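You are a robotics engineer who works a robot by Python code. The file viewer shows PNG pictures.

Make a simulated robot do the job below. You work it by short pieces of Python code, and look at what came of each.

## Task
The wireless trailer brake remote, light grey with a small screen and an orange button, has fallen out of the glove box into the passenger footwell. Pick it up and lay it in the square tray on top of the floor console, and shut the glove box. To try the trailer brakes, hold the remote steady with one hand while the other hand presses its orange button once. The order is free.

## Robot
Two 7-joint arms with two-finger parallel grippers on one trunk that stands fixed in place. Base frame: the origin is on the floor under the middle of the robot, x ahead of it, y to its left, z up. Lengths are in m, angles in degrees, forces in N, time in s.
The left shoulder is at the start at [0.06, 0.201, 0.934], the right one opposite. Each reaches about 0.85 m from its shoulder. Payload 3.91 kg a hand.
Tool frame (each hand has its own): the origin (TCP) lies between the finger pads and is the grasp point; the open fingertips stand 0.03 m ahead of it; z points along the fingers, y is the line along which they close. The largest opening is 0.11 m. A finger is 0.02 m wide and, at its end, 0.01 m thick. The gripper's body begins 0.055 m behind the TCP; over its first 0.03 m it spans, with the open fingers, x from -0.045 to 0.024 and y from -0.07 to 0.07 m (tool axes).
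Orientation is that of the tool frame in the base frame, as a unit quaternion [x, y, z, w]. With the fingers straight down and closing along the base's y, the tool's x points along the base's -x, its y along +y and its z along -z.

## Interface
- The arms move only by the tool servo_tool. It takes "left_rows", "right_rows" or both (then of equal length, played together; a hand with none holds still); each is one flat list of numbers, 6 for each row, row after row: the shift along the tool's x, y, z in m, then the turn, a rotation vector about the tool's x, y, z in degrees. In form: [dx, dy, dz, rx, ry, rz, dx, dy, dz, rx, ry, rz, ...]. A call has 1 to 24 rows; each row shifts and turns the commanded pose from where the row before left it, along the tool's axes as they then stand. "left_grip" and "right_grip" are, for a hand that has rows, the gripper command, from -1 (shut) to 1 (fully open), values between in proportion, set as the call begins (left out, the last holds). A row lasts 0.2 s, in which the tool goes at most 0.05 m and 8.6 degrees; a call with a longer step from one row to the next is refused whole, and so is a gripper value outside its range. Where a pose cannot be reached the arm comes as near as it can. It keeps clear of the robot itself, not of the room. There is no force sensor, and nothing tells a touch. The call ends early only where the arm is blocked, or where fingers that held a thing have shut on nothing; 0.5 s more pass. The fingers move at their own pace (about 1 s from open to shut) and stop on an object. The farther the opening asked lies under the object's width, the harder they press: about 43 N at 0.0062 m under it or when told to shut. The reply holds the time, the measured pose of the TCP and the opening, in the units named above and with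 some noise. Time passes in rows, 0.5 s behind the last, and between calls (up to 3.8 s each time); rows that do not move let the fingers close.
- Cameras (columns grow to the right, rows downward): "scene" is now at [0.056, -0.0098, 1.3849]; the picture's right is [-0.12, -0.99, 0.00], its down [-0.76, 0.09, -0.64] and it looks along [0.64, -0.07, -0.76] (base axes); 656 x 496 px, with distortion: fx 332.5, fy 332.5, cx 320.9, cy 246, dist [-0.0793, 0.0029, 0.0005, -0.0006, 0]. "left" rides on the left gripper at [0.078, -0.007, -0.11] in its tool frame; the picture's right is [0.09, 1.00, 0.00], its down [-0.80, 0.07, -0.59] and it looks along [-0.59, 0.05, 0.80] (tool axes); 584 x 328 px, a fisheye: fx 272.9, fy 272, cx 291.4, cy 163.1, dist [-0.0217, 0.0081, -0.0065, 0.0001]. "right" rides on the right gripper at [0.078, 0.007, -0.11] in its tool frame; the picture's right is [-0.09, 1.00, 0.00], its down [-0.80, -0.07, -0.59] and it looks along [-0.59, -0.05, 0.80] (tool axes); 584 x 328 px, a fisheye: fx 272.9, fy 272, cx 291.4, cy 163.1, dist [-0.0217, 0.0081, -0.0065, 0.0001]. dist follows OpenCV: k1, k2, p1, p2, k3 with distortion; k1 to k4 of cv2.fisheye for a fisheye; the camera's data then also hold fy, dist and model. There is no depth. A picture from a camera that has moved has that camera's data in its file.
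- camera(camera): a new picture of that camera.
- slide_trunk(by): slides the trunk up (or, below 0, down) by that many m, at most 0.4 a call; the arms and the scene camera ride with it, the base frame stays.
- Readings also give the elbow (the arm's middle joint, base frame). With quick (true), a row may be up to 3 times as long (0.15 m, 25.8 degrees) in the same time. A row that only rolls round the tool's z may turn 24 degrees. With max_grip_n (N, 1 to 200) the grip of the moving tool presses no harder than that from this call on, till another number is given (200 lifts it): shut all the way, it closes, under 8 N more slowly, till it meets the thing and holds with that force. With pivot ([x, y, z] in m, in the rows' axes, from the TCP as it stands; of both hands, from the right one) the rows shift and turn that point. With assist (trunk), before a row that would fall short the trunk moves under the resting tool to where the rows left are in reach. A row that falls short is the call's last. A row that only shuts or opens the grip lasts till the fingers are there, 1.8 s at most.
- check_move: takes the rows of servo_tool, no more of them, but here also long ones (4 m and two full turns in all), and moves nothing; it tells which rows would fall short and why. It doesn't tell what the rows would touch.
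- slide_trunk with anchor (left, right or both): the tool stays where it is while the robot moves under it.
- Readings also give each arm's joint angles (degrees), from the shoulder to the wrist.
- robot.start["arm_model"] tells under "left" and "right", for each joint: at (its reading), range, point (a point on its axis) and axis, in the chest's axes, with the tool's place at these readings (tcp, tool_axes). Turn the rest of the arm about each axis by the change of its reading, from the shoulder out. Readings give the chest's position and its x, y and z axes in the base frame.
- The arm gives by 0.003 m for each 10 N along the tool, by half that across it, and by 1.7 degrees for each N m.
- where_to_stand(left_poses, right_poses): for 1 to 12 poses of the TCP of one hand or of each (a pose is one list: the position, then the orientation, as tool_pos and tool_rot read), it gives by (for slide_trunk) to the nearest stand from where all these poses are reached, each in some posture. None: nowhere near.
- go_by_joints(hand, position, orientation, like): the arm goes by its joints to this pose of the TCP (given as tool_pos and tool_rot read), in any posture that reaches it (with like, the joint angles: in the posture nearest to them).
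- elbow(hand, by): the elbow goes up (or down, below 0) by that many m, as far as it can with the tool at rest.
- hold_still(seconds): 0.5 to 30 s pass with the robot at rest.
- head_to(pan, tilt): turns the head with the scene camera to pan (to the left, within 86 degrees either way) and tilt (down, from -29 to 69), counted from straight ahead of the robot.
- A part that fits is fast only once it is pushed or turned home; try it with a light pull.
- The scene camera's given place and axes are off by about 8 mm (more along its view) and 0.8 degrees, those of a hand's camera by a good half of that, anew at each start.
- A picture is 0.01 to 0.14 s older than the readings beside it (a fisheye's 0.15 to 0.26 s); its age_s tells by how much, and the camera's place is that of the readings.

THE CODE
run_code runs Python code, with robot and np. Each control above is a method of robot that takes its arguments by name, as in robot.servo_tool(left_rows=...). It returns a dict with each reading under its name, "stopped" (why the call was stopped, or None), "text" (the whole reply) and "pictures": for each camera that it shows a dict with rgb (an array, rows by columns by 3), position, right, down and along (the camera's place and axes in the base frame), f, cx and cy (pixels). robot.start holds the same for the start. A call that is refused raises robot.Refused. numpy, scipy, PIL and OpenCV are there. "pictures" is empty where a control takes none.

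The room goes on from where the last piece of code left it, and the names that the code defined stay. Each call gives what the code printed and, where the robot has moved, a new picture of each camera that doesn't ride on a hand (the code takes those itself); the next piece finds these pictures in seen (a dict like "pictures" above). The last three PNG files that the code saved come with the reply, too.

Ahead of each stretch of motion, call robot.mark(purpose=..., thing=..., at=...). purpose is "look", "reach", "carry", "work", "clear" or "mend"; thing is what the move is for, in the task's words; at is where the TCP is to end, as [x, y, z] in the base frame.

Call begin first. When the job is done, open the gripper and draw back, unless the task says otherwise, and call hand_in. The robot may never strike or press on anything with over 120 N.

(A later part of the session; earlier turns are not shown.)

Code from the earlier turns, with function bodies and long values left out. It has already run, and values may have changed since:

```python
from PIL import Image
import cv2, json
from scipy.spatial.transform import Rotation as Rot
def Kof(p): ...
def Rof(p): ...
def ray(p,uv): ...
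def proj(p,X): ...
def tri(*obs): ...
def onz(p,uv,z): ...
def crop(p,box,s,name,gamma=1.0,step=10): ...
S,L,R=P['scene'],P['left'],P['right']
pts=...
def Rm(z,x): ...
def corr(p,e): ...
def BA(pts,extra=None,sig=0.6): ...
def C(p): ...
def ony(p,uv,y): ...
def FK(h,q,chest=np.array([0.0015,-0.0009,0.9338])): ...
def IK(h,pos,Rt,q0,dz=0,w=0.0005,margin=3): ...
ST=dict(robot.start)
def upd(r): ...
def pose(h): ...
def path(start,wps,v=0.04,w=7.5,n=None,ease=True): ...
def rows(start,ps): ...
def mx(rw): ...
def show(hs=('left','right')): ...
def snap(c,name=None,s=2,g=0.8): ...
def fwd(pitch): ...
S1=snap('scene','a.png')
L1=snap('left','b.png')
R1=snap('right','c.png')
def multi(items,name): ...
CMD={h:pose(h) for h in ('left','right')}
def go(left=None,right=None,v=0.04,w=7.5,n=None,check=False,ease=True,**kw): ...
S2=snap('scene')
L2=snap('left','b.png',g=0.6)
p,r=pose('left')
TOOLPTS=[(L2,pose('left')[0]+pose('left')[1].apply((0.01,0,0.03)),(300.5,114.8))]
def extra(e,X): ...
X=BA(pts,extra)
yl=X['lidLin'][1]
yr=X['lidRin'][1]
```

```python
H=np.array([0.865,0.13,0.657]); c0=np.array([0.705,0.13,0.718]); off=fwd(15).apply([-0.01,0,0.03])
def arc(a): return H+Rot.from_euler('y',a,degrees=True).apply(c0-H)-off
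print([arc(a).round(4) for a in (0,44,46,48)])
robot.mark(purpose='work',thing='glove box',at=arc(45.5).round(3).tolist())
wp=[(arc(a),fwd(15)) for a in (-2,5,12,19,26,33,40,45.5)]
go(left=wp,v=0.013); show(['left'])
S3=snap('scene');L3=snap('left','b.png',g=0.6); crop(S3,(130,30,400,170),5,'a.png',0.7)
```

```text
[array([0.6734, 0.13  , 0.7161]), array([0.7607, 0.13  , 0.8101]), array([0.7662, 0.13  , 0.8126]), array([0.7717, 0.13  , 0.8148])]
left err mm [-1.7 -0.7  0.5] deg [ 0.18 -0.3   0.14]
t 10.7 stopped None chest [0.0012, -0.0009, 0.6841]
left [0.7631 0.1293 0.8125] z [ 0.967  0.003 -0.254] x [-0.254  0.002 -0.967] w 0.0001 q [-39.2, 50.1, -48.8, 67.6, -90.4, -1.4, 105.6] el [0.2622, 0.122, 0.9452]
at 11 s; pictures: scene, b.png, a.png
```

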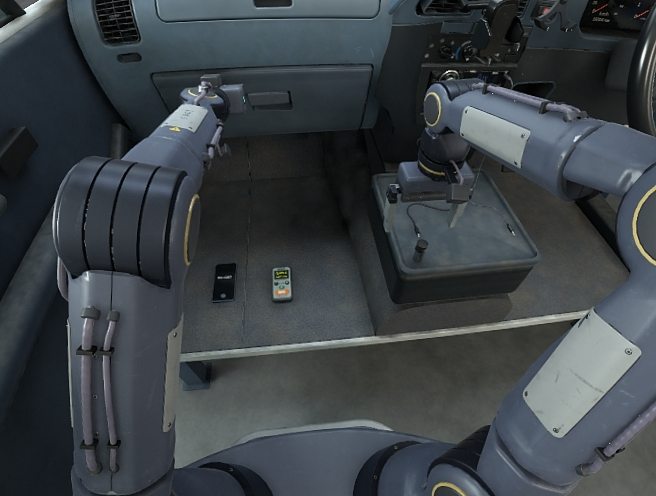

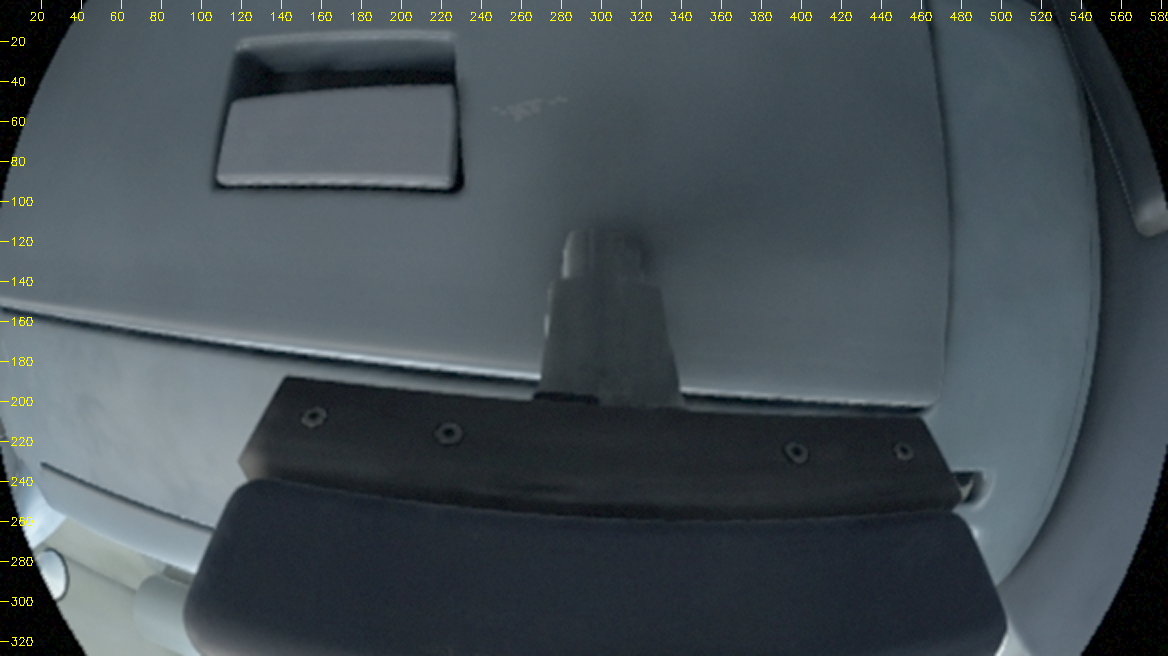

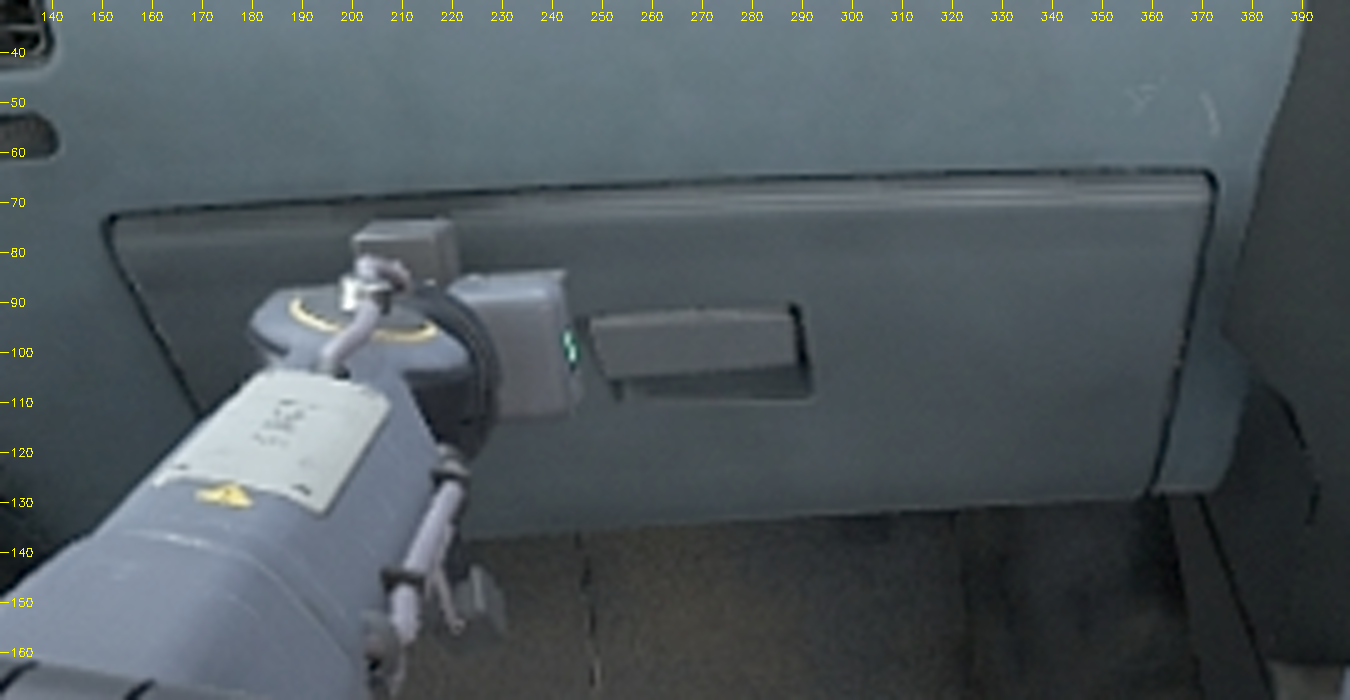

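```python
t=CMD['left'][0]+[0.007,0,0.0015]
robot.mark(purpose='work',thing='glove box',at=t.round(3).tolist())
go(left=[(t,fwd(15))],n=2); show(['left'])
S4=snap('scene');L4=snap('left','b.png',g=0.6); crop(S4,(130,30,400,170),5,'a.png',0.7)
```

```text
left err mm [-4.9 -1.7 -0.1] deg [0.25 0.11 0.05]
t 11.5 stopped None chest [0.0006, -0.0009, 0.684]
left [0.7669 0.1283 0.8134] z [ 0.965  0.002 -0.261] x [-0.261  0.004 -0.965] w 0.0001 q [-33.2, 47.1, -36.2, 66.2, -81.1, 4.5, 88.0] el [0.2674, 0.1508, 0.9477]
at 11 s; pictures: scene, b.png, a.png
```

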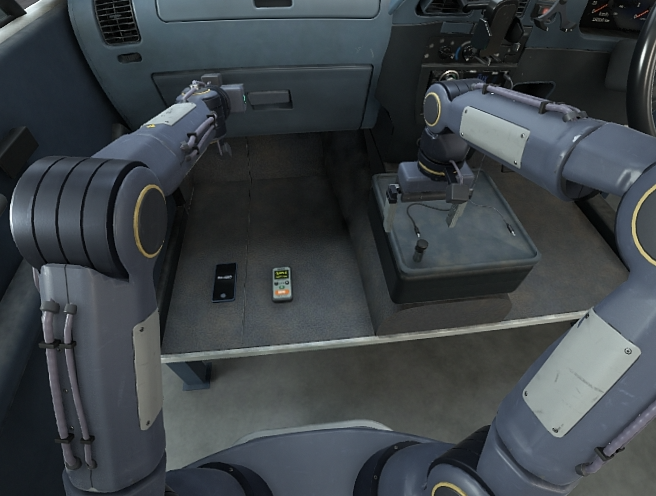

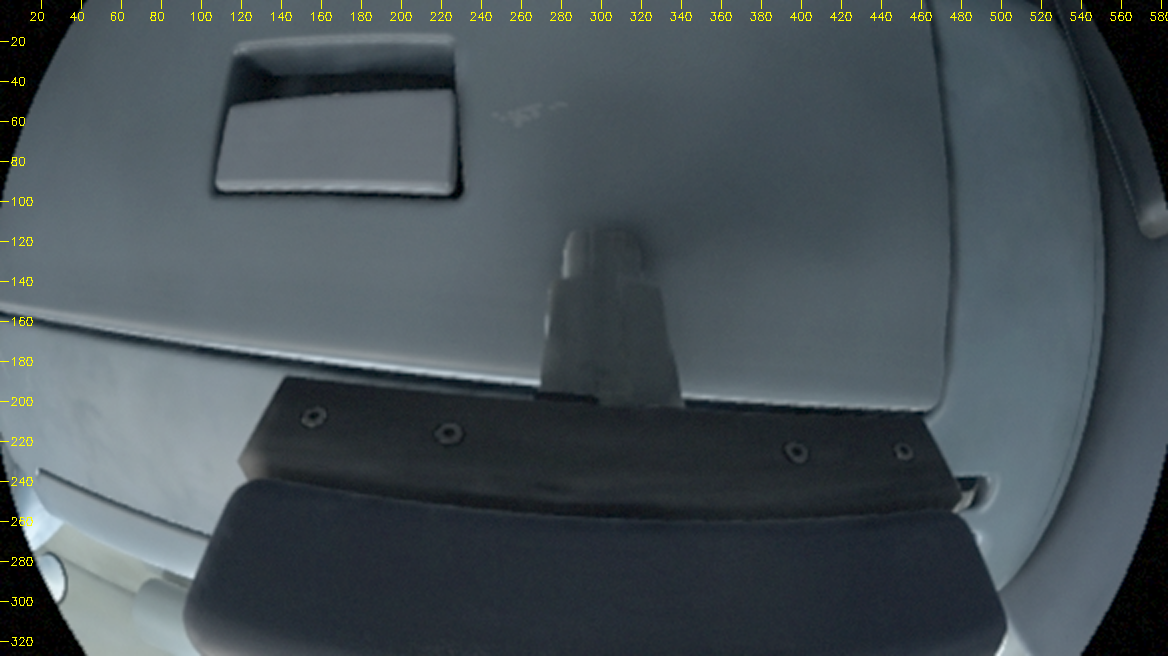

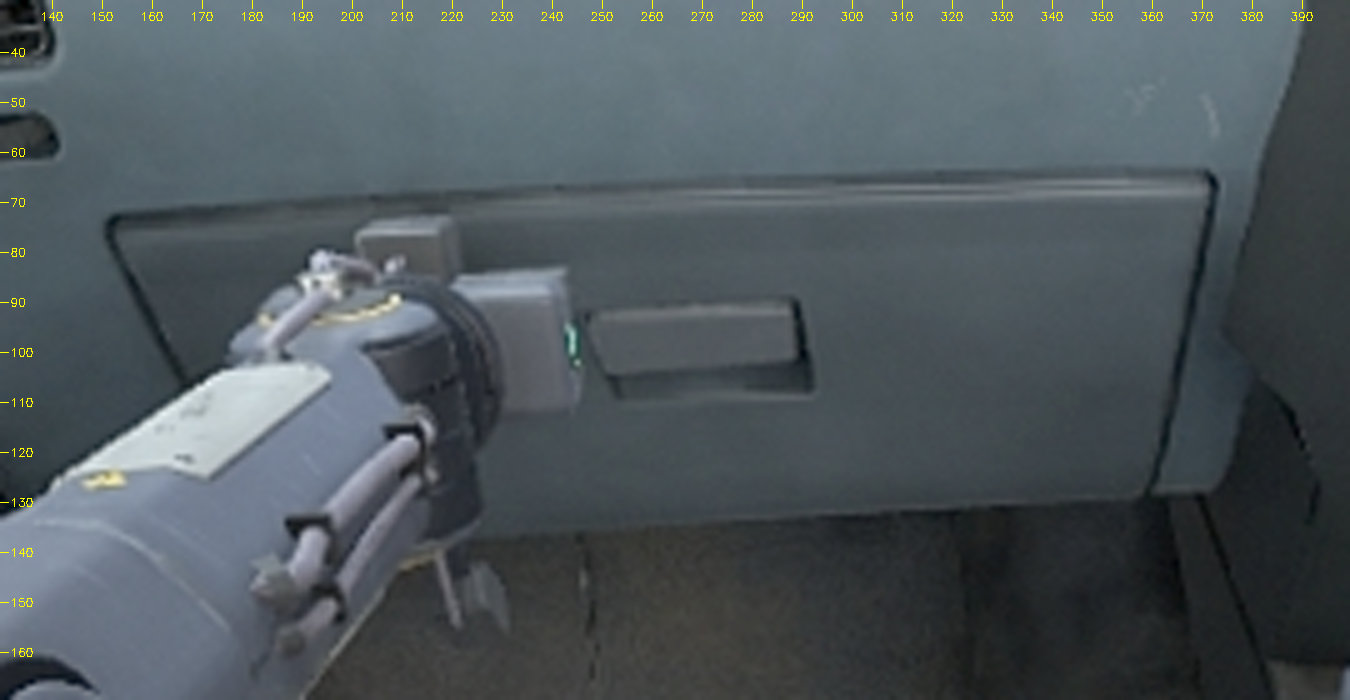

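```python
t=CMD['left'][0]+[0.005,0,0.0005]
robot.mark(purpose='work',thing='glove box',at=t.round(3).tolist())
go(left=[(t,fwd(15))],n=1); show(['left'])
S5=snap('scene'); multi([(S3,(240,55,385,135),3,0.7,20),(S4,(240,55,385,135),3,0.7,20),(S5,(240,55,385,135),3,0.7,20)],'a.png')
def shift(a,b,box):
    x0,y0,x1,y1=box; g=lambda p:cv2.cvtColor(p['rgb'],cv2.COLOR_RGB2GRAY)[y0:y1,x0:x1].astype(np.float32)
    M=np.eye(2,3,dtype=np.float32); cc,M=cv2.findTransformECC(g(a),g(b),M,cv2.MOTION_TRANSLATION); return M[:,2].round(2)
for a,b in ((S3,S4),(S4,S5)): print(shift(a,b,(255,84,300,116)),shift(a,b,(90,5,145,65)))
```

```text
left err mm [-9.8 -1.8 -0.5] deg [0.18 0.37 0.14]
t 11.9 stopped None chest [0.0005, 0.0006, 0.684]
left [0.767  0.1282 0.8135] z [ 0.964  0.003 -0.265] x [-0.265  0.002 -0.964] w 0.0001 q [-31.5, 46.5, -32.7, 65.7, -79.6, 6.2, 84.3] el [0.2711, 0.1631, 0.944]
[ 0.23 -1.03] [0.34 0.04]
[0.28 0.09] [0.65 0.04]
at 12 s; pictures: scene, a.png
```

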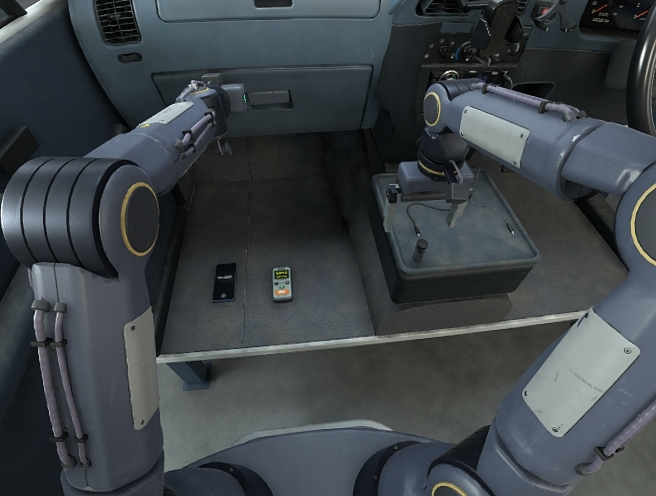

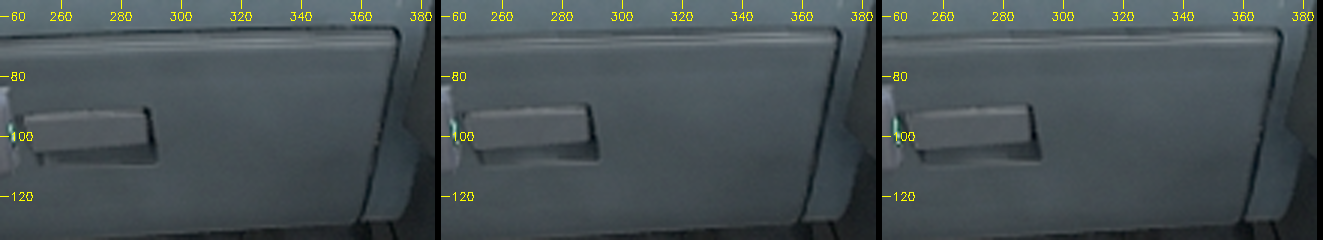

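```python
def RZ(a): return Rot.from_euler('z',a,degrees=True)
def RY(a): return Rot.from_euler('y',a,degrees=True)
D0=fwd(90)
def hold(tilt,yaw=0): return RZ(yaw)*RY(-tilt)*RZ(180)*D0
print(hold(10).as_matrix().round(2))
for tilt,x in [(0,0.635),(4,0.635),(6,0.635),(8,0.635),(10,0.635),(6,0.645)]:
    wp=[([0.52,-0.10,0.70],RZ(80)*D0),([0.585,0.02,0.57],RY(-tilt/2)*RZ(150)*D0),([x-0.02,0.047,0.43],hold(tilt)),([x,0.047,0.325],hold(tilt))]
    print(tilt,x); go(right=wp,n=24,check=True)
z=X['screen'][2]
for p,uvs in ((L1,[(212.7,68),(214,106),(237.5,68),(237.3,106),(225,63.7),(226,110)]),(R1,[(415.3,78),(411,115),(437.7,78),(432.5,115),(427,73.7),(421.5,119.5)])):
    print([onz(C(p),uv,z) for uv in uvs])
```

```text
[[ 0.98 -0.    0.17]
 [-0.   -1.    0.  ]
 [ 0.17 -0.   -0.98]]
0 0.635
{'right_rows': (24, np.float64(0.0468), np.float64(8.7))}
every row is in reach
4 0.635
{'right_rows': (24, np.float64(0.0468), np.float64(8.7))}
every row is in reach
6 0.635
{'right_rows': (24, np.float64(0.0468), np.float64(8.71))}
every row is in reach
8 0.635
{'right_rows': (24, np.float64(0.0469), np.float64(8.71))}
every row is in reach
10 0.635
{'right_rows': (24, np.float64(0.0469), np.float64(8.72))}
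every row is in reach
6 0.645
{'right_rows': (24, np.float64(0.0471), np.float64(8.71))}
every row is in reach
[array([0.567 , 0.0199, 0.3156]), array([0.6577, 0.0198, 0.3156]), array([0.5654, 0.0741, 0.3156]), array([0.6548, 0.0741, 0.3156]), array([0.5567, 0.0471, 0.3156]), array([0.6663, 0.0478, 0.3156])]
[array([0.5664, 0.0187, 0.3156]), array([0.6539, 0.0189, 0.3156]), array([0.5651, 0.0739, 0.3156]), array([0.6553, 0.0751, 0.3156]), array([0.5561, 0.0457, 0.3156]), array([0.6662, 0.0477, 0.3156])]
at 12 s; pictures: scene
```

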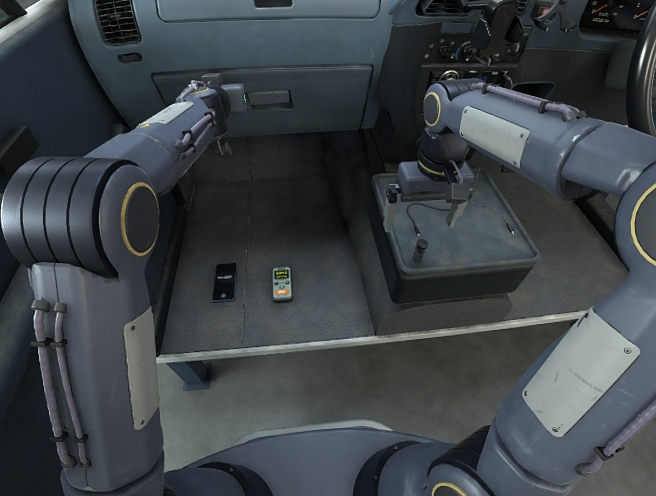

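```python
robot.mark(purpose='clear',thing='glove box',at=[0.72,0.135,0.805])
go(left=[([0.72,0.135,0.805],fwd(18))],n=3)
S6=snap('scene'); d=shift(S5,S6,(255,84,300,116))-shift(S5,S6,(90,5,145,65)); print('lid shift',d)
CMD['left']=pose('left')
if abs(d[1])<0.8:
    robot.mark(purpose='reach',thing='trailer brake remote',at=[0.615,0.047,0.42])
    go(left=[([0.46,0.23,0.76],fwd(65))],
       right=[([0.515,-0.11,0.70],RZ(75)*D0),([0.58,0.015,0.57],RY(-3)*RZ(145)*D0),([0.615,0.047,0.42],hold(5))],v=0.044,w=8,n=24,right_grip=0.55)
show()
R7=snap('right','a.png');L7=snap('left','b.png');S7=snap('scene')
```

```text
left err mm [-4.   0.2  2.7] deg [ 0.07 -0.18 -0.09]
lid shift [ 0.53999996 -0.05      ]
left err mm [ 2.2 -1.3 -1.9] deg [-0.22 -0.07 -0.05]
right err mm [-0.3 -2.   0.4] deg [ 0.   -0.16 -0.11]
t 18.8 stopped None chest [0.0022, 0.0013, 0.6832]
left [0.4622 0.2287 0.7581] z [ 0.424 -0.004 -0.906] x [-0.906 -0.001 -0.424] w 0.0001 q [-15.6, 3.4, -4.2, 102.1, -27.7, 55.2, 19.1] el [0.0777, 0.3108, 1.0012]
right [0.6147 0.045  0.4204] z [ 0.09  -0.    -0.996] x [ 0.996 -0.002  0.09 ] w 0.0848 q [-15.2, 81.2, 16.0, 48.7, -43.3, 60.0, -137.4] el [0.382, -0.1366, 0.7622]
at 19 s; pictures: scene, a.png, b.png
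```

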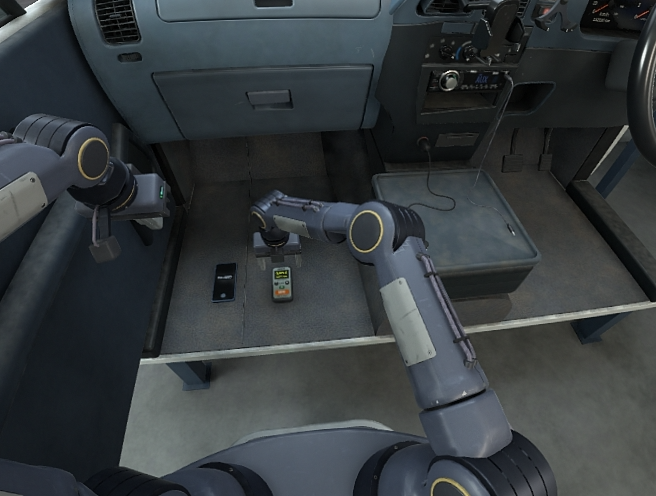

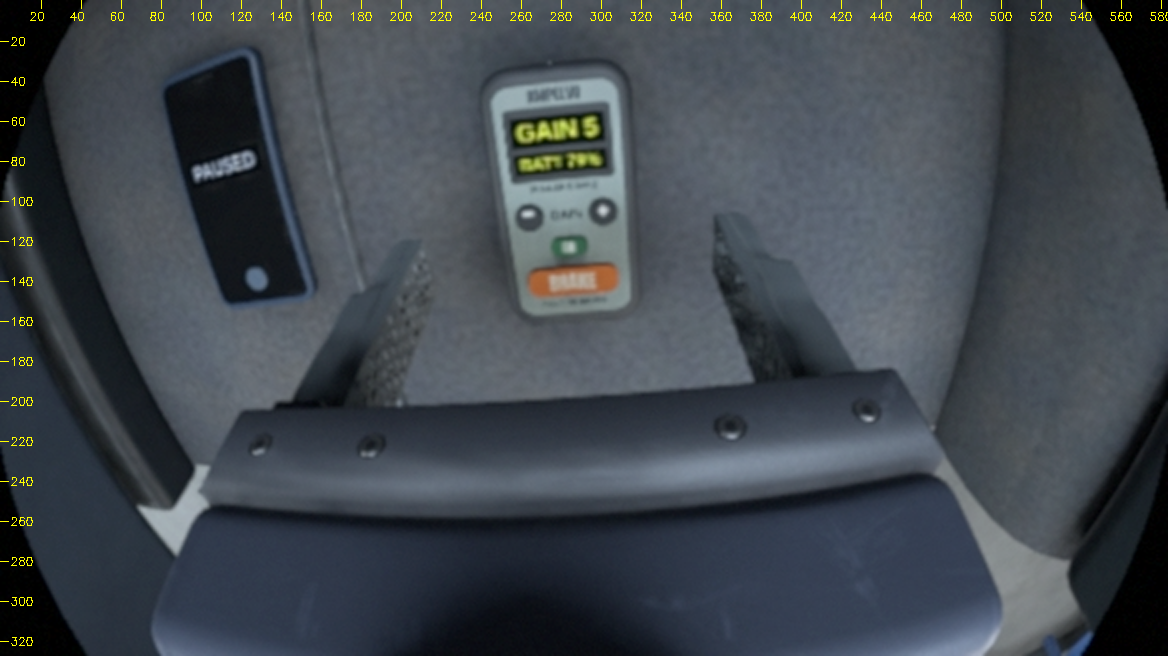

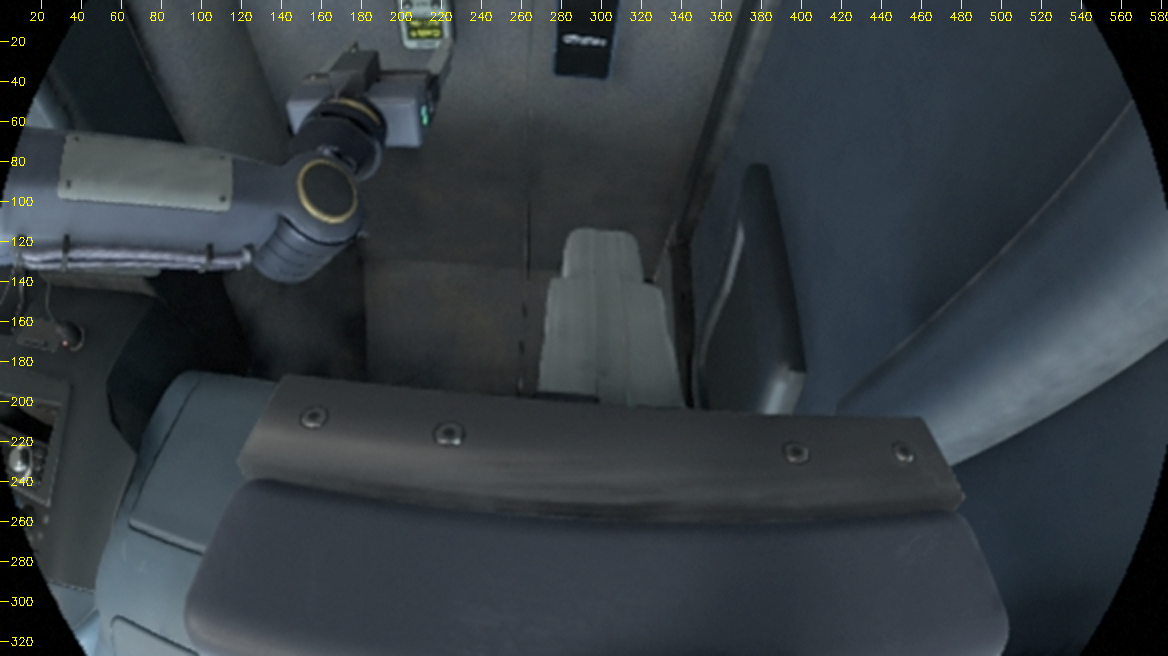

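```python
def avg(c,n=6):
    ps=[snap(c) for _ in range(n)]; p=dict(ps[0]); p['rgb']=np.mean([q['rgb'] for q in ps],0).round().astype(np.uint8)
    for k in ('position','right','down','along'): p[k]=np.mean([q[k] for q in ps],0)
    return p
R7=avg('right');S7=avg('scene')
multi([(R7,(230,20,330,170),7,0.8),(R7,(70,15,165,160),7,0.7)],'a.png')
multi([(R7,(165,100,230,170),8,0.7),(R7,(345,95,410,165),8,0.7)],'b.png')
multi([(S7,(200,225,310,315),10,0.7)],'c.png')
for k in ['button','green','screen','phonetext']: print(k,proj(C(R7),X[k]).round(1))
p,r=pose('right');w=ST['right_gripper_width']/2
for a in [(0.01,-w,0.03),(0.01,w,0.03),(-0.01,-w,0.03),(-0.01,w,0.03)]: print(a,proj(C(R7),p+r.apply(a)).round(1))
```

```text
button [[291.4 136.2]]
green [[290.1 119.2]]
screen [[285.1  67.7]]
phonetext [[116.4  78.4]]
(0.01, -0.0424, 0.03) [[216.2 117.8]]
(0.01, 0.0424, 0.03) [[360.  106.1]]
(-0.01, -0.0424, 0.03) [[223.2 145.7]]
(-0.01, 0.0424, 0.03) [[358.7 135.4]]
at 19 s; pictures: a.png, b.png, c.png
```

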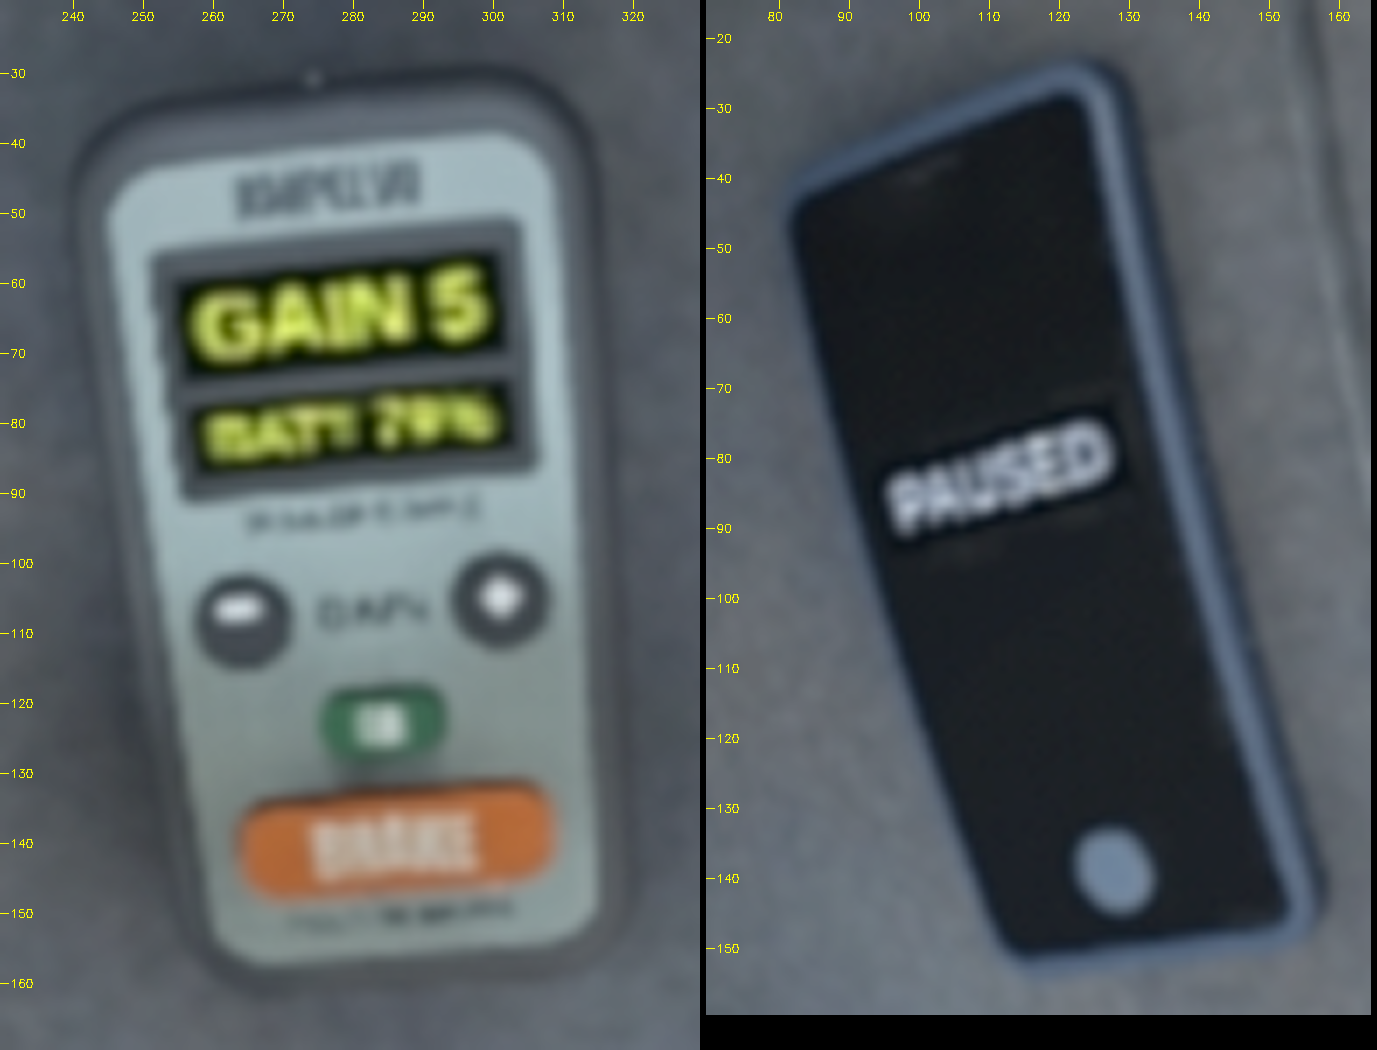

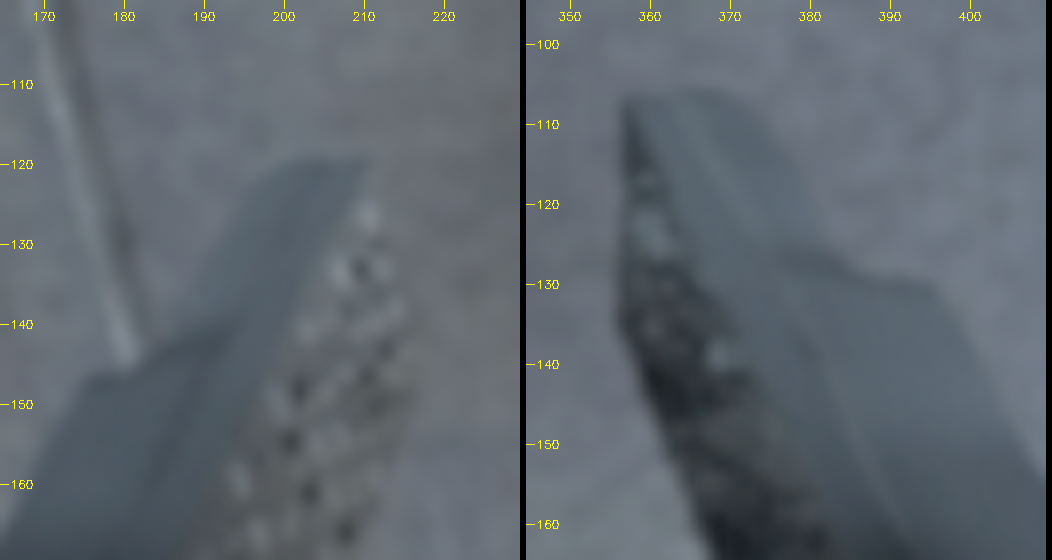

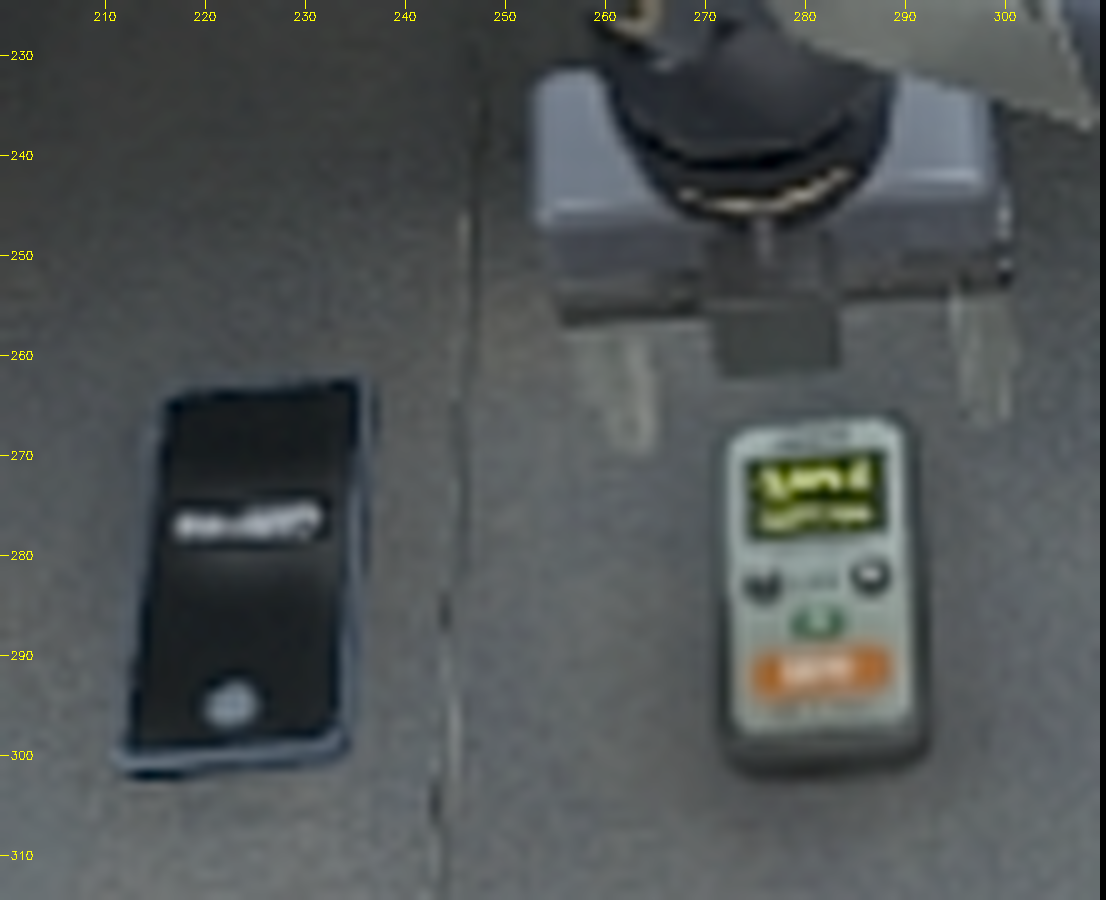

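```python
pts['button']+=[(R7,(286.2,140.2))]
pts['green']+=[(R7,(284.2,122.9))]
pts['screen']+=[(R7,(279.2,71))]
pts['phonetext']+=[(R7,(111.6,82.5)),(S7,(224.3,276.7))]
pts['phonehome']=[(S,(239.4,332.7)),(R,(437.2,57.7)),(S7,(222.6,295)),(R7,(127.9,138.9))]
pts['minus']=[(L1,(231.7,86)),(R1,(431,95.2)),(S7,(275.8,283.1)),(R7,(264.3,108.4))]
pts['plus']=[(L1,(217.8,85.6)),(R1,(418.9,95.3)),(S7,(286.6,282.2)),(R7,(301,105.3))]
p,r=pose('right');w=ST['right_gripper_width']/2
TOOLPTS+=[(R7,p+r.apply((0.01,-w,0.03)),(211.3,119)),(R7,p+r.apply((0.01,w,0.03)),(356.5,106.5)),(R7,p+r.apply((-0.01,w,0.03)),(355.6,135.8))]
X=BA(pts,extra)
for k in X: print(k,X[k])
for k in ['button','green','screen','phonetext','phonehome','minus','plus']: print(k,[(proj(C(p),X[k])[0]-uv).round(1).tolist() for p,uv in pts[k]])
z=X['screen'][2]
print([onz(C(R7),uv,z) for uv in [(245,52),(259.5,150),(309,47),(315.3,147),(276,40),(287,156.5)]])
for zz in (z-.01,z-.015,z-.02,z-.025): print(zz,onz(C(R7),(275,32.5),zz),onz(C(S7),(282,301),zz),onz(C(L1),(226,61),zz))
```

```text
scene [-4.2 -4.5  9.5] [-0.63 -0.3  -0.55]
left [-2.6  1.2 -5.2] [ 0.24 -0.16 -0.29]
right [ 4.2  1.  -0.7] [0.06 0.34 0.13]
rms 0.26942099178675466
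button [0.5737 0.0496 0.3199]
screen [0.6361 0.0493 0.317 ]
phonetext [0.6518 0.2204 0.3055]
lid L [0.676  0.2678 0.7377]
lid R [ 0.6842 -0.1952  0.7303]
led [ 0.7429 -0.3349  0.6793]
plug [ 0.5308 -0.2765  0.5751]
plug2 [ 0.5148 -0.5013  0.5744]
trayFL [ 0.7417 -0.2161  0.5865]
knobtop [ 0.4691 -0.2557  0.6203]
openTR [ 0.7931 -0.1962  0.8448]
scr [ 0.7889 -0.1911  0.8691]
lidRin [ 0.6905 -0.195   0.7426]
lidLin [0.6827 0.2671 0.7483]
wallR [ 0.7178 -0.1747  0.7321]
wallL [0.7175 0.245  0.7326]
upL [0.7857 0.2167 0.9523]
upR [ 0.7839 -0.1914  0.9414]
green [0.5903 0.0496 0.3193]
dashb [ 0.8768 -0.2419  0.6371]
openTL [0.7926 0.2703 0.8519]
phonehome [0.5874 0.2204 0.3071]
minus [0.6049 0.0652 0.3182]
plus [0.6049 0.0339 0.3185]
button [[0.0, 0.0], [-0.3, 0.2], [-0.0, -0.3], [0.2, 0.2], [0.1, -0.3], [0.4, 0.3], [-0.1, -0.1]]
green [[-0.1, 0.0], [-0.1, -0.1], [0.3, 0.2], [0.3, -0.2], [0.4, 0.3], [0.1, -0.1]]
screen [[0.1, -0.1], [-0.1, 0.1], [-0.0, -0.2], [0.2, 0.2], [0.0, -0.3], [0.1, 0.4], [0.0, -0.0]]
phonetext [[-0.2, 0.0], [-0.2, 0.2], [0.1, -0.1], [-0.0, -0.1], [0.3, 0.2]]
phonehome [[-0.1, 0.0], [-0.1, 0.0], [0.2, 0.0], [-0.0, 0.0]]
minus [[0.5, -0.1], [0.4, 0.4], [0.3, 0.2], [0.1, -0.0]]
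plus [[0.3, -0.2], [0.2, 0.3], [0.3, 0.2], [0.1, 0.0]]
[array([0.6553, 0.0751, 0.317 ]), array([0.5643, 0.0754, 0.317 ]), array([0.6542, 0.0237, 0.317 ]), array([0.5629, 0.0238, 0.317 ]), array([0.6622, 0.0492, 0.317 ]), array([0.5551, 0.0507, 0.317 ])]
0.307 [0.6679 0.05   0.307 ] [0.5511 0.0509 0.307 ] [0.5519 0.0491 0.307 ]
0.302 [0.6677 0.0504 0.302 ] [0.554  0.0513 0.302 ] [0.5532 0.0479 0.302 ]
0.297 [0.6674 0.0507 0.297 ] [0.557  0.0516 0.297 ] [0.5546 0.0468 0.297 ]
0.292 [0.6671 0.051  0.292 ] [0.5599 0.052  0.292 ] [0.556  0.0456 0.292 ]
at 19 s; pictures: none, as the robot has not moved
```

```python
CMD['right']=pose('right')
G=np.array([0.632,0.0496,0.3315])
robot.mark(purpose='reach',thing='trailer brake remote',at=G.tolist())
go(right=[([0.629,0.0494,0.365],hold(5)),(G,hold(5))],v=0.022); show(['right'])
R8=snap('right')
e=pose('right')[0]-G
if np.linalg.norm(e)<0.004:
    upd(robot.servo_tool(right_rows=[0]*6,right_grip=-1,max_grip_n=30)); show(['right'])
R9=avg('right');S9=avg('scene'); PG=pose('right')
crop(R9,(0,0,584,328),2,'a.png',0.8,20); crop(S9,(230,230,330,320),8,'b.png',0.7)
```

```text
right err mm [1.1 1.  0.4] deg [ 0.   -0.16 -0.11]
t 20.3 stopped None chest [0.0021, 0.0014, 0.6833]
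right [0.6331 0.0506 0.3319] z [ 0.09  -0.    -0.996] x [ 0.996 -0.002  0.09 ] w 0.0848 q [-14.3, 96.5, 15.5, 31.6, -43.3, 59.1, -143.0] el [0.384, -0.1092, 0.6752]
t 21.7 stopped None chest [0.0021, 0.0014, 0.6833]
right [0.6334 0.051  0.332 ] z [ 0.086  0.    -0.996] x [0.996 0.    0.086] w 0.0616 q [-14.3, 96.8, 15.6, 30.9, -43.2, 59.6, -143.3] el [0.3852, -0.1118, 0.6741]
at 22 s; pictures: scene, a.png, b.png
```

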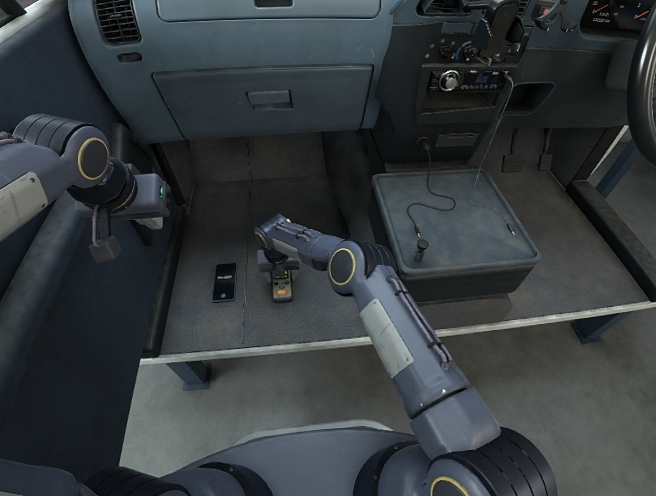

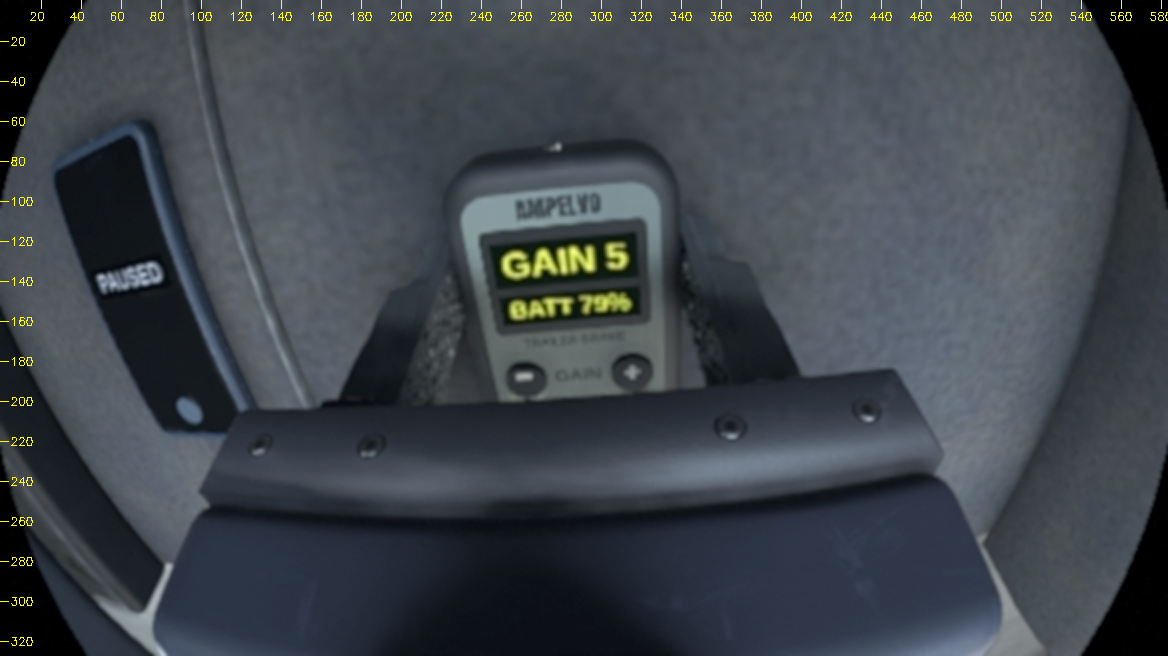

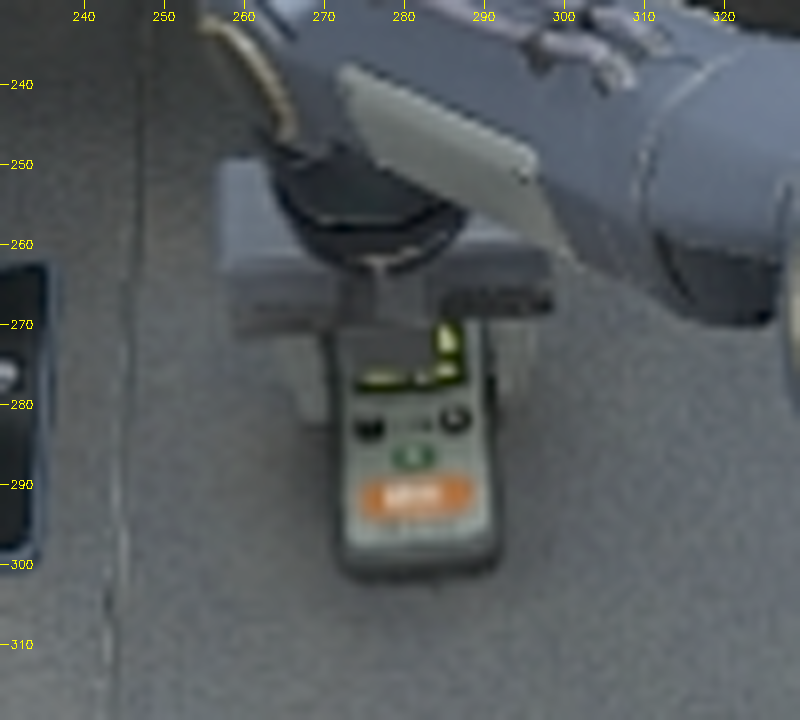

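```python
def ortho(p,z,xr,yr,res=0.0006):
    xs=np.arange(xr[1],xr[0],-res); ys=np.arange(yr[1],yr[0],-res)
    YY,XX=np.meshgrid(ys,xs); uv=proj(C(p),np.stack([XX.ravel(),YY.ravel(),np.full(XX.size,z)],1)).reshape(*XX.shape,2).astype(np.float32)
    a=cv2.remap(p['rgb'],uv[...,0],uv[...,1],cv2.INTER_CUBIC); a=(255*(a/255.)**.7).astype(np.uint8)
    for x in np.arange(np.ceil(xr[0]*20)/20,xr[1],.05): Y=int((xr[1]-x)/res); cv2.line(a,(0,Y),(10,Y),(255,255,0)); cv2.putText(a,'%.2f'%x,(12,Y+4),0,.4,(255,255,0))
    for y in np.arange(np.ceil(yr[0]*20)/20,yr[1],.05): Xx=int((yr[1]-y)/res); cv2.line(a,(Xx,0),(Xx,10),(255,255,0)); cv2.putText(a,'%.2f'%y,(Xx-15,22),0,.4,(255,255,0))
    return a
Image.fromarray(np.hstack([ortho(p,0.572,(0.40,0.78),(-0.58,-0.19)) for p in (S9,R)])).save('a.png')
print('knob base',[onz(C(S1),(417,258.5),z) for z in (0.565,0.57,0.575)])
BTN=PG[1].inv().apply(X['button']-PG[0]); print('button in tool',BTN)
def press_rot(yaw,th): return RZ(yaw)*fwd(90-th)
for yaw in (-60,-70,-80):
    T=np.array([0.52,-0.425,0.606]); Rh=hold(5,yaw); b=T+Rh.apply(BTN)
    q,e,a,pr=IK('right',T,Rh,[-19,30,0,85,-15,75,-100],-0.25); print(yaw,'R',q,e,a,pr[3].round(3),pr[5].round(3),'btn',b.round(3))
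    for th in (42,):
        Rp=press_rot(yaw,th); Tp=b-Rp.apply([0.01,0,0.03])
        q,e,a,pl=IK('left',Tp,Rp,ST['left_joint angles'],-0.25); print('   L',Tp.round(3),q,e,a,pl[3].round(3),pl[5].round(3),'cam',(Tp+Rp.apply([0.078,-0.007,-0.11])).round(3))
        print('   box corner in holder frame',[Rh.inv().apply(Tp+Rp.apply(c)-T).round(3) for c in ([-0.045,0,-0.055],[-0.055,0,-0.07],[-0.045,0,-0.205])])
        print('   knob in presser frame',Rp.inv().apply(X['knobtop']-Tp).round(3))
        print(robot.where_to_stand(left_poses=[list(Tp)+list(Rp.as_quat())],right_poses=[list(T)+list(Rh.as_quat())])['text'])
L9=avg('left'); multi([(L7,(130,0,240,150),6,0.7),(L9,(140,0,250,150),6,0.7)],'b.png')
```

```text
knob base [array([ 0.4731, -0.2596,  0.565 ]), array([ 0.4695, -0.2573,  0.57  ]), array([ 0.4659, -0.2551,  0.575 ])]
button in tool [-0.06051891  0.0014      0.00692541]
-60 R [  13.1   32.4   -8.6   76.1  -19.7   62.3 -132.6] 0.0 0.0 [ 0.236 -0.339  0.939] [ 0.511 -0.409  0.81 ] btn [ 0.489 -0.374  0.594]
   L [ 0.483 -0.363  0.623] [-45.8  70.9  13.2  55.3 -30.7  31.1   7. ] 0.0001 0.0 [0.282 0.023 0.867] [ 0.414 -0.244  0.775] cam [ 0.411 -0.253  0.652]
   box corner in holder frame [array([-0.068,  0.001, -0.094]), array([-0.069,  0.001, -0.112]), array([-0.158,  0.001, -0.214])]
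   knob in presser frame [ 0.076  0.042 -0.065]
by: 0.0
-70 R [  11.6   32.9  -10.7   75.5  -18.9   62.9 -123.1] 0.0 0.0 [ 0.239 -0.334  0.938] [ 0.514 -0.408  0.81 ] btn [ 0.498 -0.369  0.594]
   L [ 0.494 -0.358  0.623] [-39.3  73.   21.7  51.7 -26.6  35.  -11.8] 0.0001 0.0 [0.31  0.042 0.848] [ 0.447 -0.229  0.775] cam [ 0.442 -0.236  0.652]
   box corner in holder frame [array([-0.068,  0.001, -0.094]), array([-0.069,  0.001, -0.112]), array([-0.158,  0.001, -0.214])]
   knob in presser frame [ 0.079  0.011 -0.068]
by: 0.0
-80 R [  10.2   33.5  -12.8   74.8  -17.9   63.7 -113.7] 0.0 0.0 [ 0.243 -0.33   0.938] [ 0.517 -0.407  0.81 ] btn [ 0.508 -0.366  0.594]
   L [ 0.506 -0.354  0.623] [-35.5  76.7  27.4  44.3 -20.9  42.7 -30.2] 0.0001 0.0 [0.327 0.048 0.823] [ 0.482 -0.219  0.775] cam [ 0.476 -0.226  0.652]
   box corner in holder frame [array([-0.068,  0.001, -0.094]), array([-0.069,  0.001, -0.112]), array([-0.158,  0.001, -0.214])]
   knob in presser frame [ 0.078 -0.019 -0.067]
by: 0.0
at 22 s; pictures: scene, a.png, b.png
```

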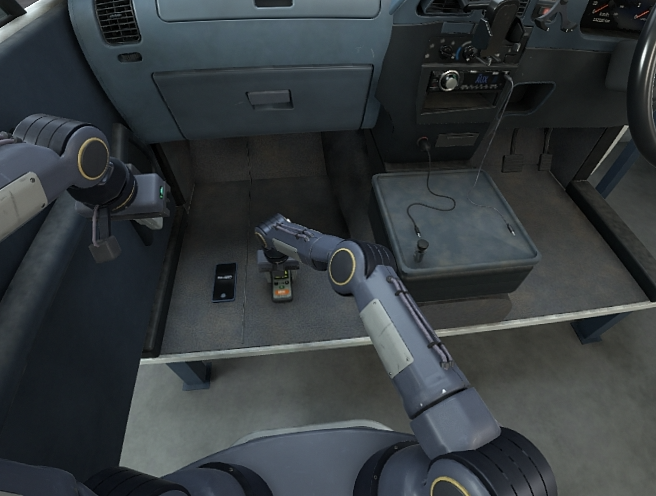

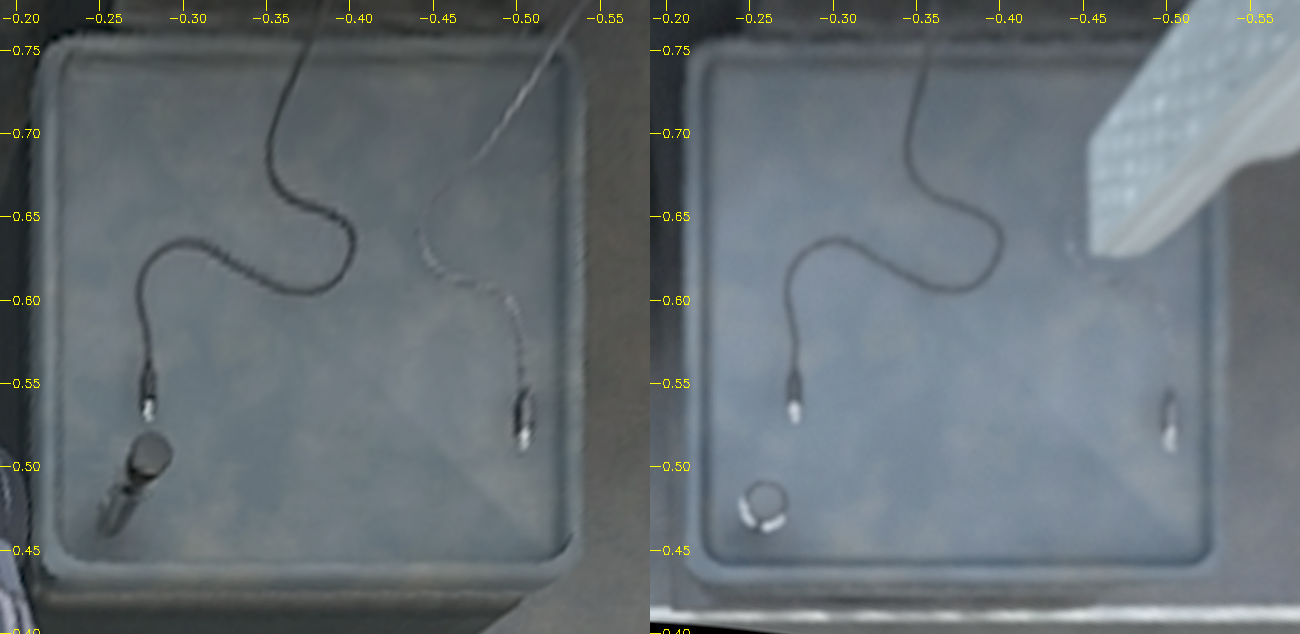

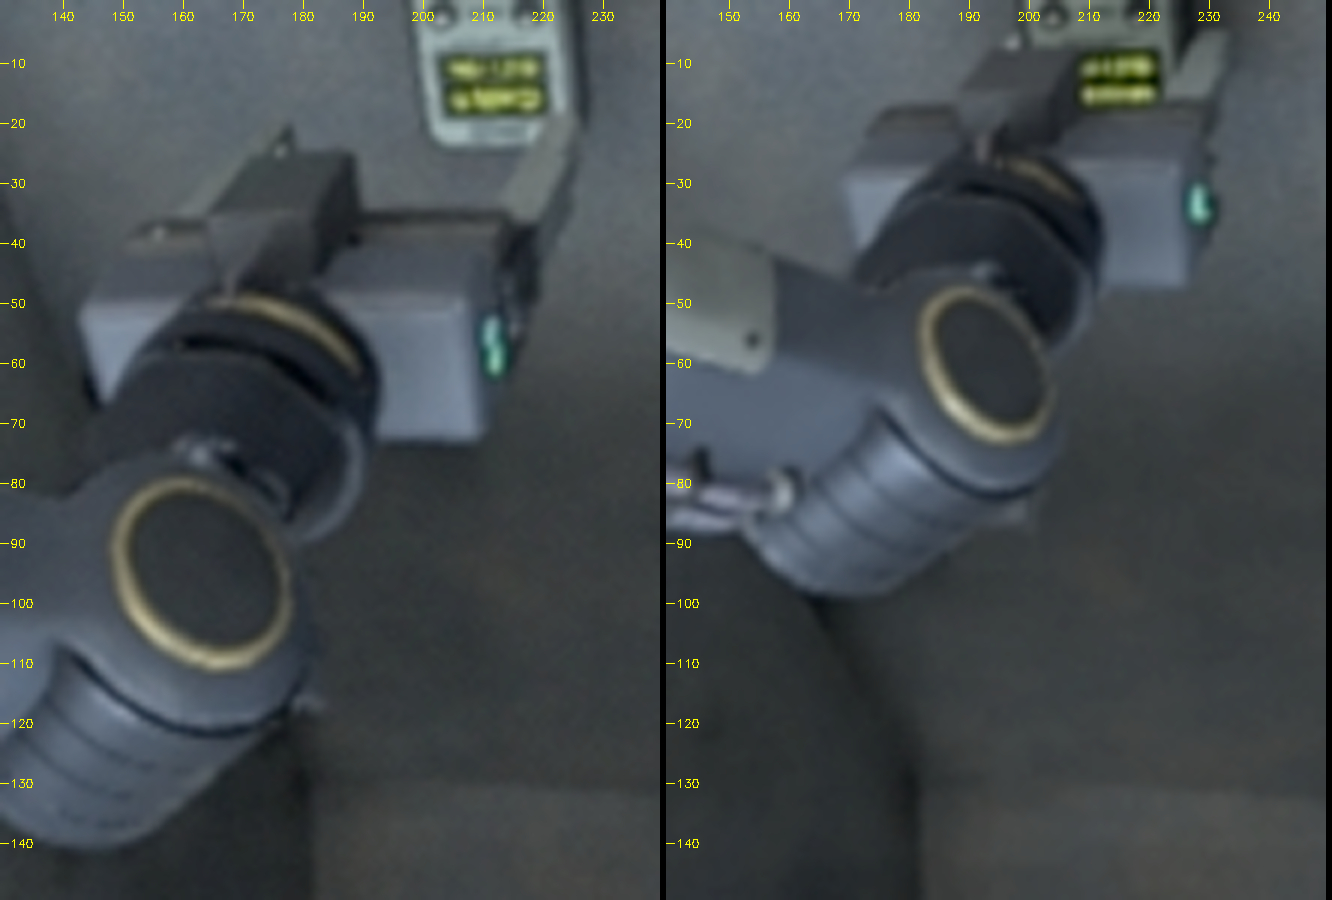

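```python
YAW=-55; T=np.array([0.53,-0.425,0.605])
wp=[([0.625,0.048,0.38],hold(5)),([0.595,0.02,0.55],hold(5,-8)),([0.565,-0.07,0.675],hold(5,-20)),([0.55,-0.20,0.71],hold(5,-35)),([0.535,-0.37,0.695],hold(5,-52)),(T+[0,0,0.028],hold(5,YAW))]
go(right=wp,check=True)
robot.mark(purpose='carry',thing='trailer brake remote',at=T.tolist())
go(right=wp); show()
R10=avg('right');S10=avg('scene')
crop(R10,(0,0,584,328),2,'a.png',0.8,20); print('slip px',shift(R9,R10,(232,92,332,190)))
```

```text
{'right_rows': (21, np.float64(0.0417), np.float64(4.27))}
every row is in reach
right err mm [ 1.7 -0.1  1.5] deg [-0.1   0.28  0.16]
t 26.9 stopped None chest [0.0013, -0.001, 0.6843]
left [0.4626 0.2282 0.7573] z [ 0.424 -0.002 -0.906] x [-0.906 -0.    -0.424] w 0.0001 q [-15.6, 3.4, -4.2, 102.1, -27.7, 55.2, 19.1] el [0.0777, 0.3108, 1.0012]
right [ 0.5317 -0.4251  0.6345] z [ 0.045 -0.073 -0.996] x [ 0.574 -0.814  0.086] w 0.0616 q [20.3, 31.6, 5.2, 71.4, -27.1, 69.3, -133.7] el [0.2281, -0.3565, 0.9311]
slip px [ 0.04 -0.03]
at 27 s; pictures: scene, a.png
```

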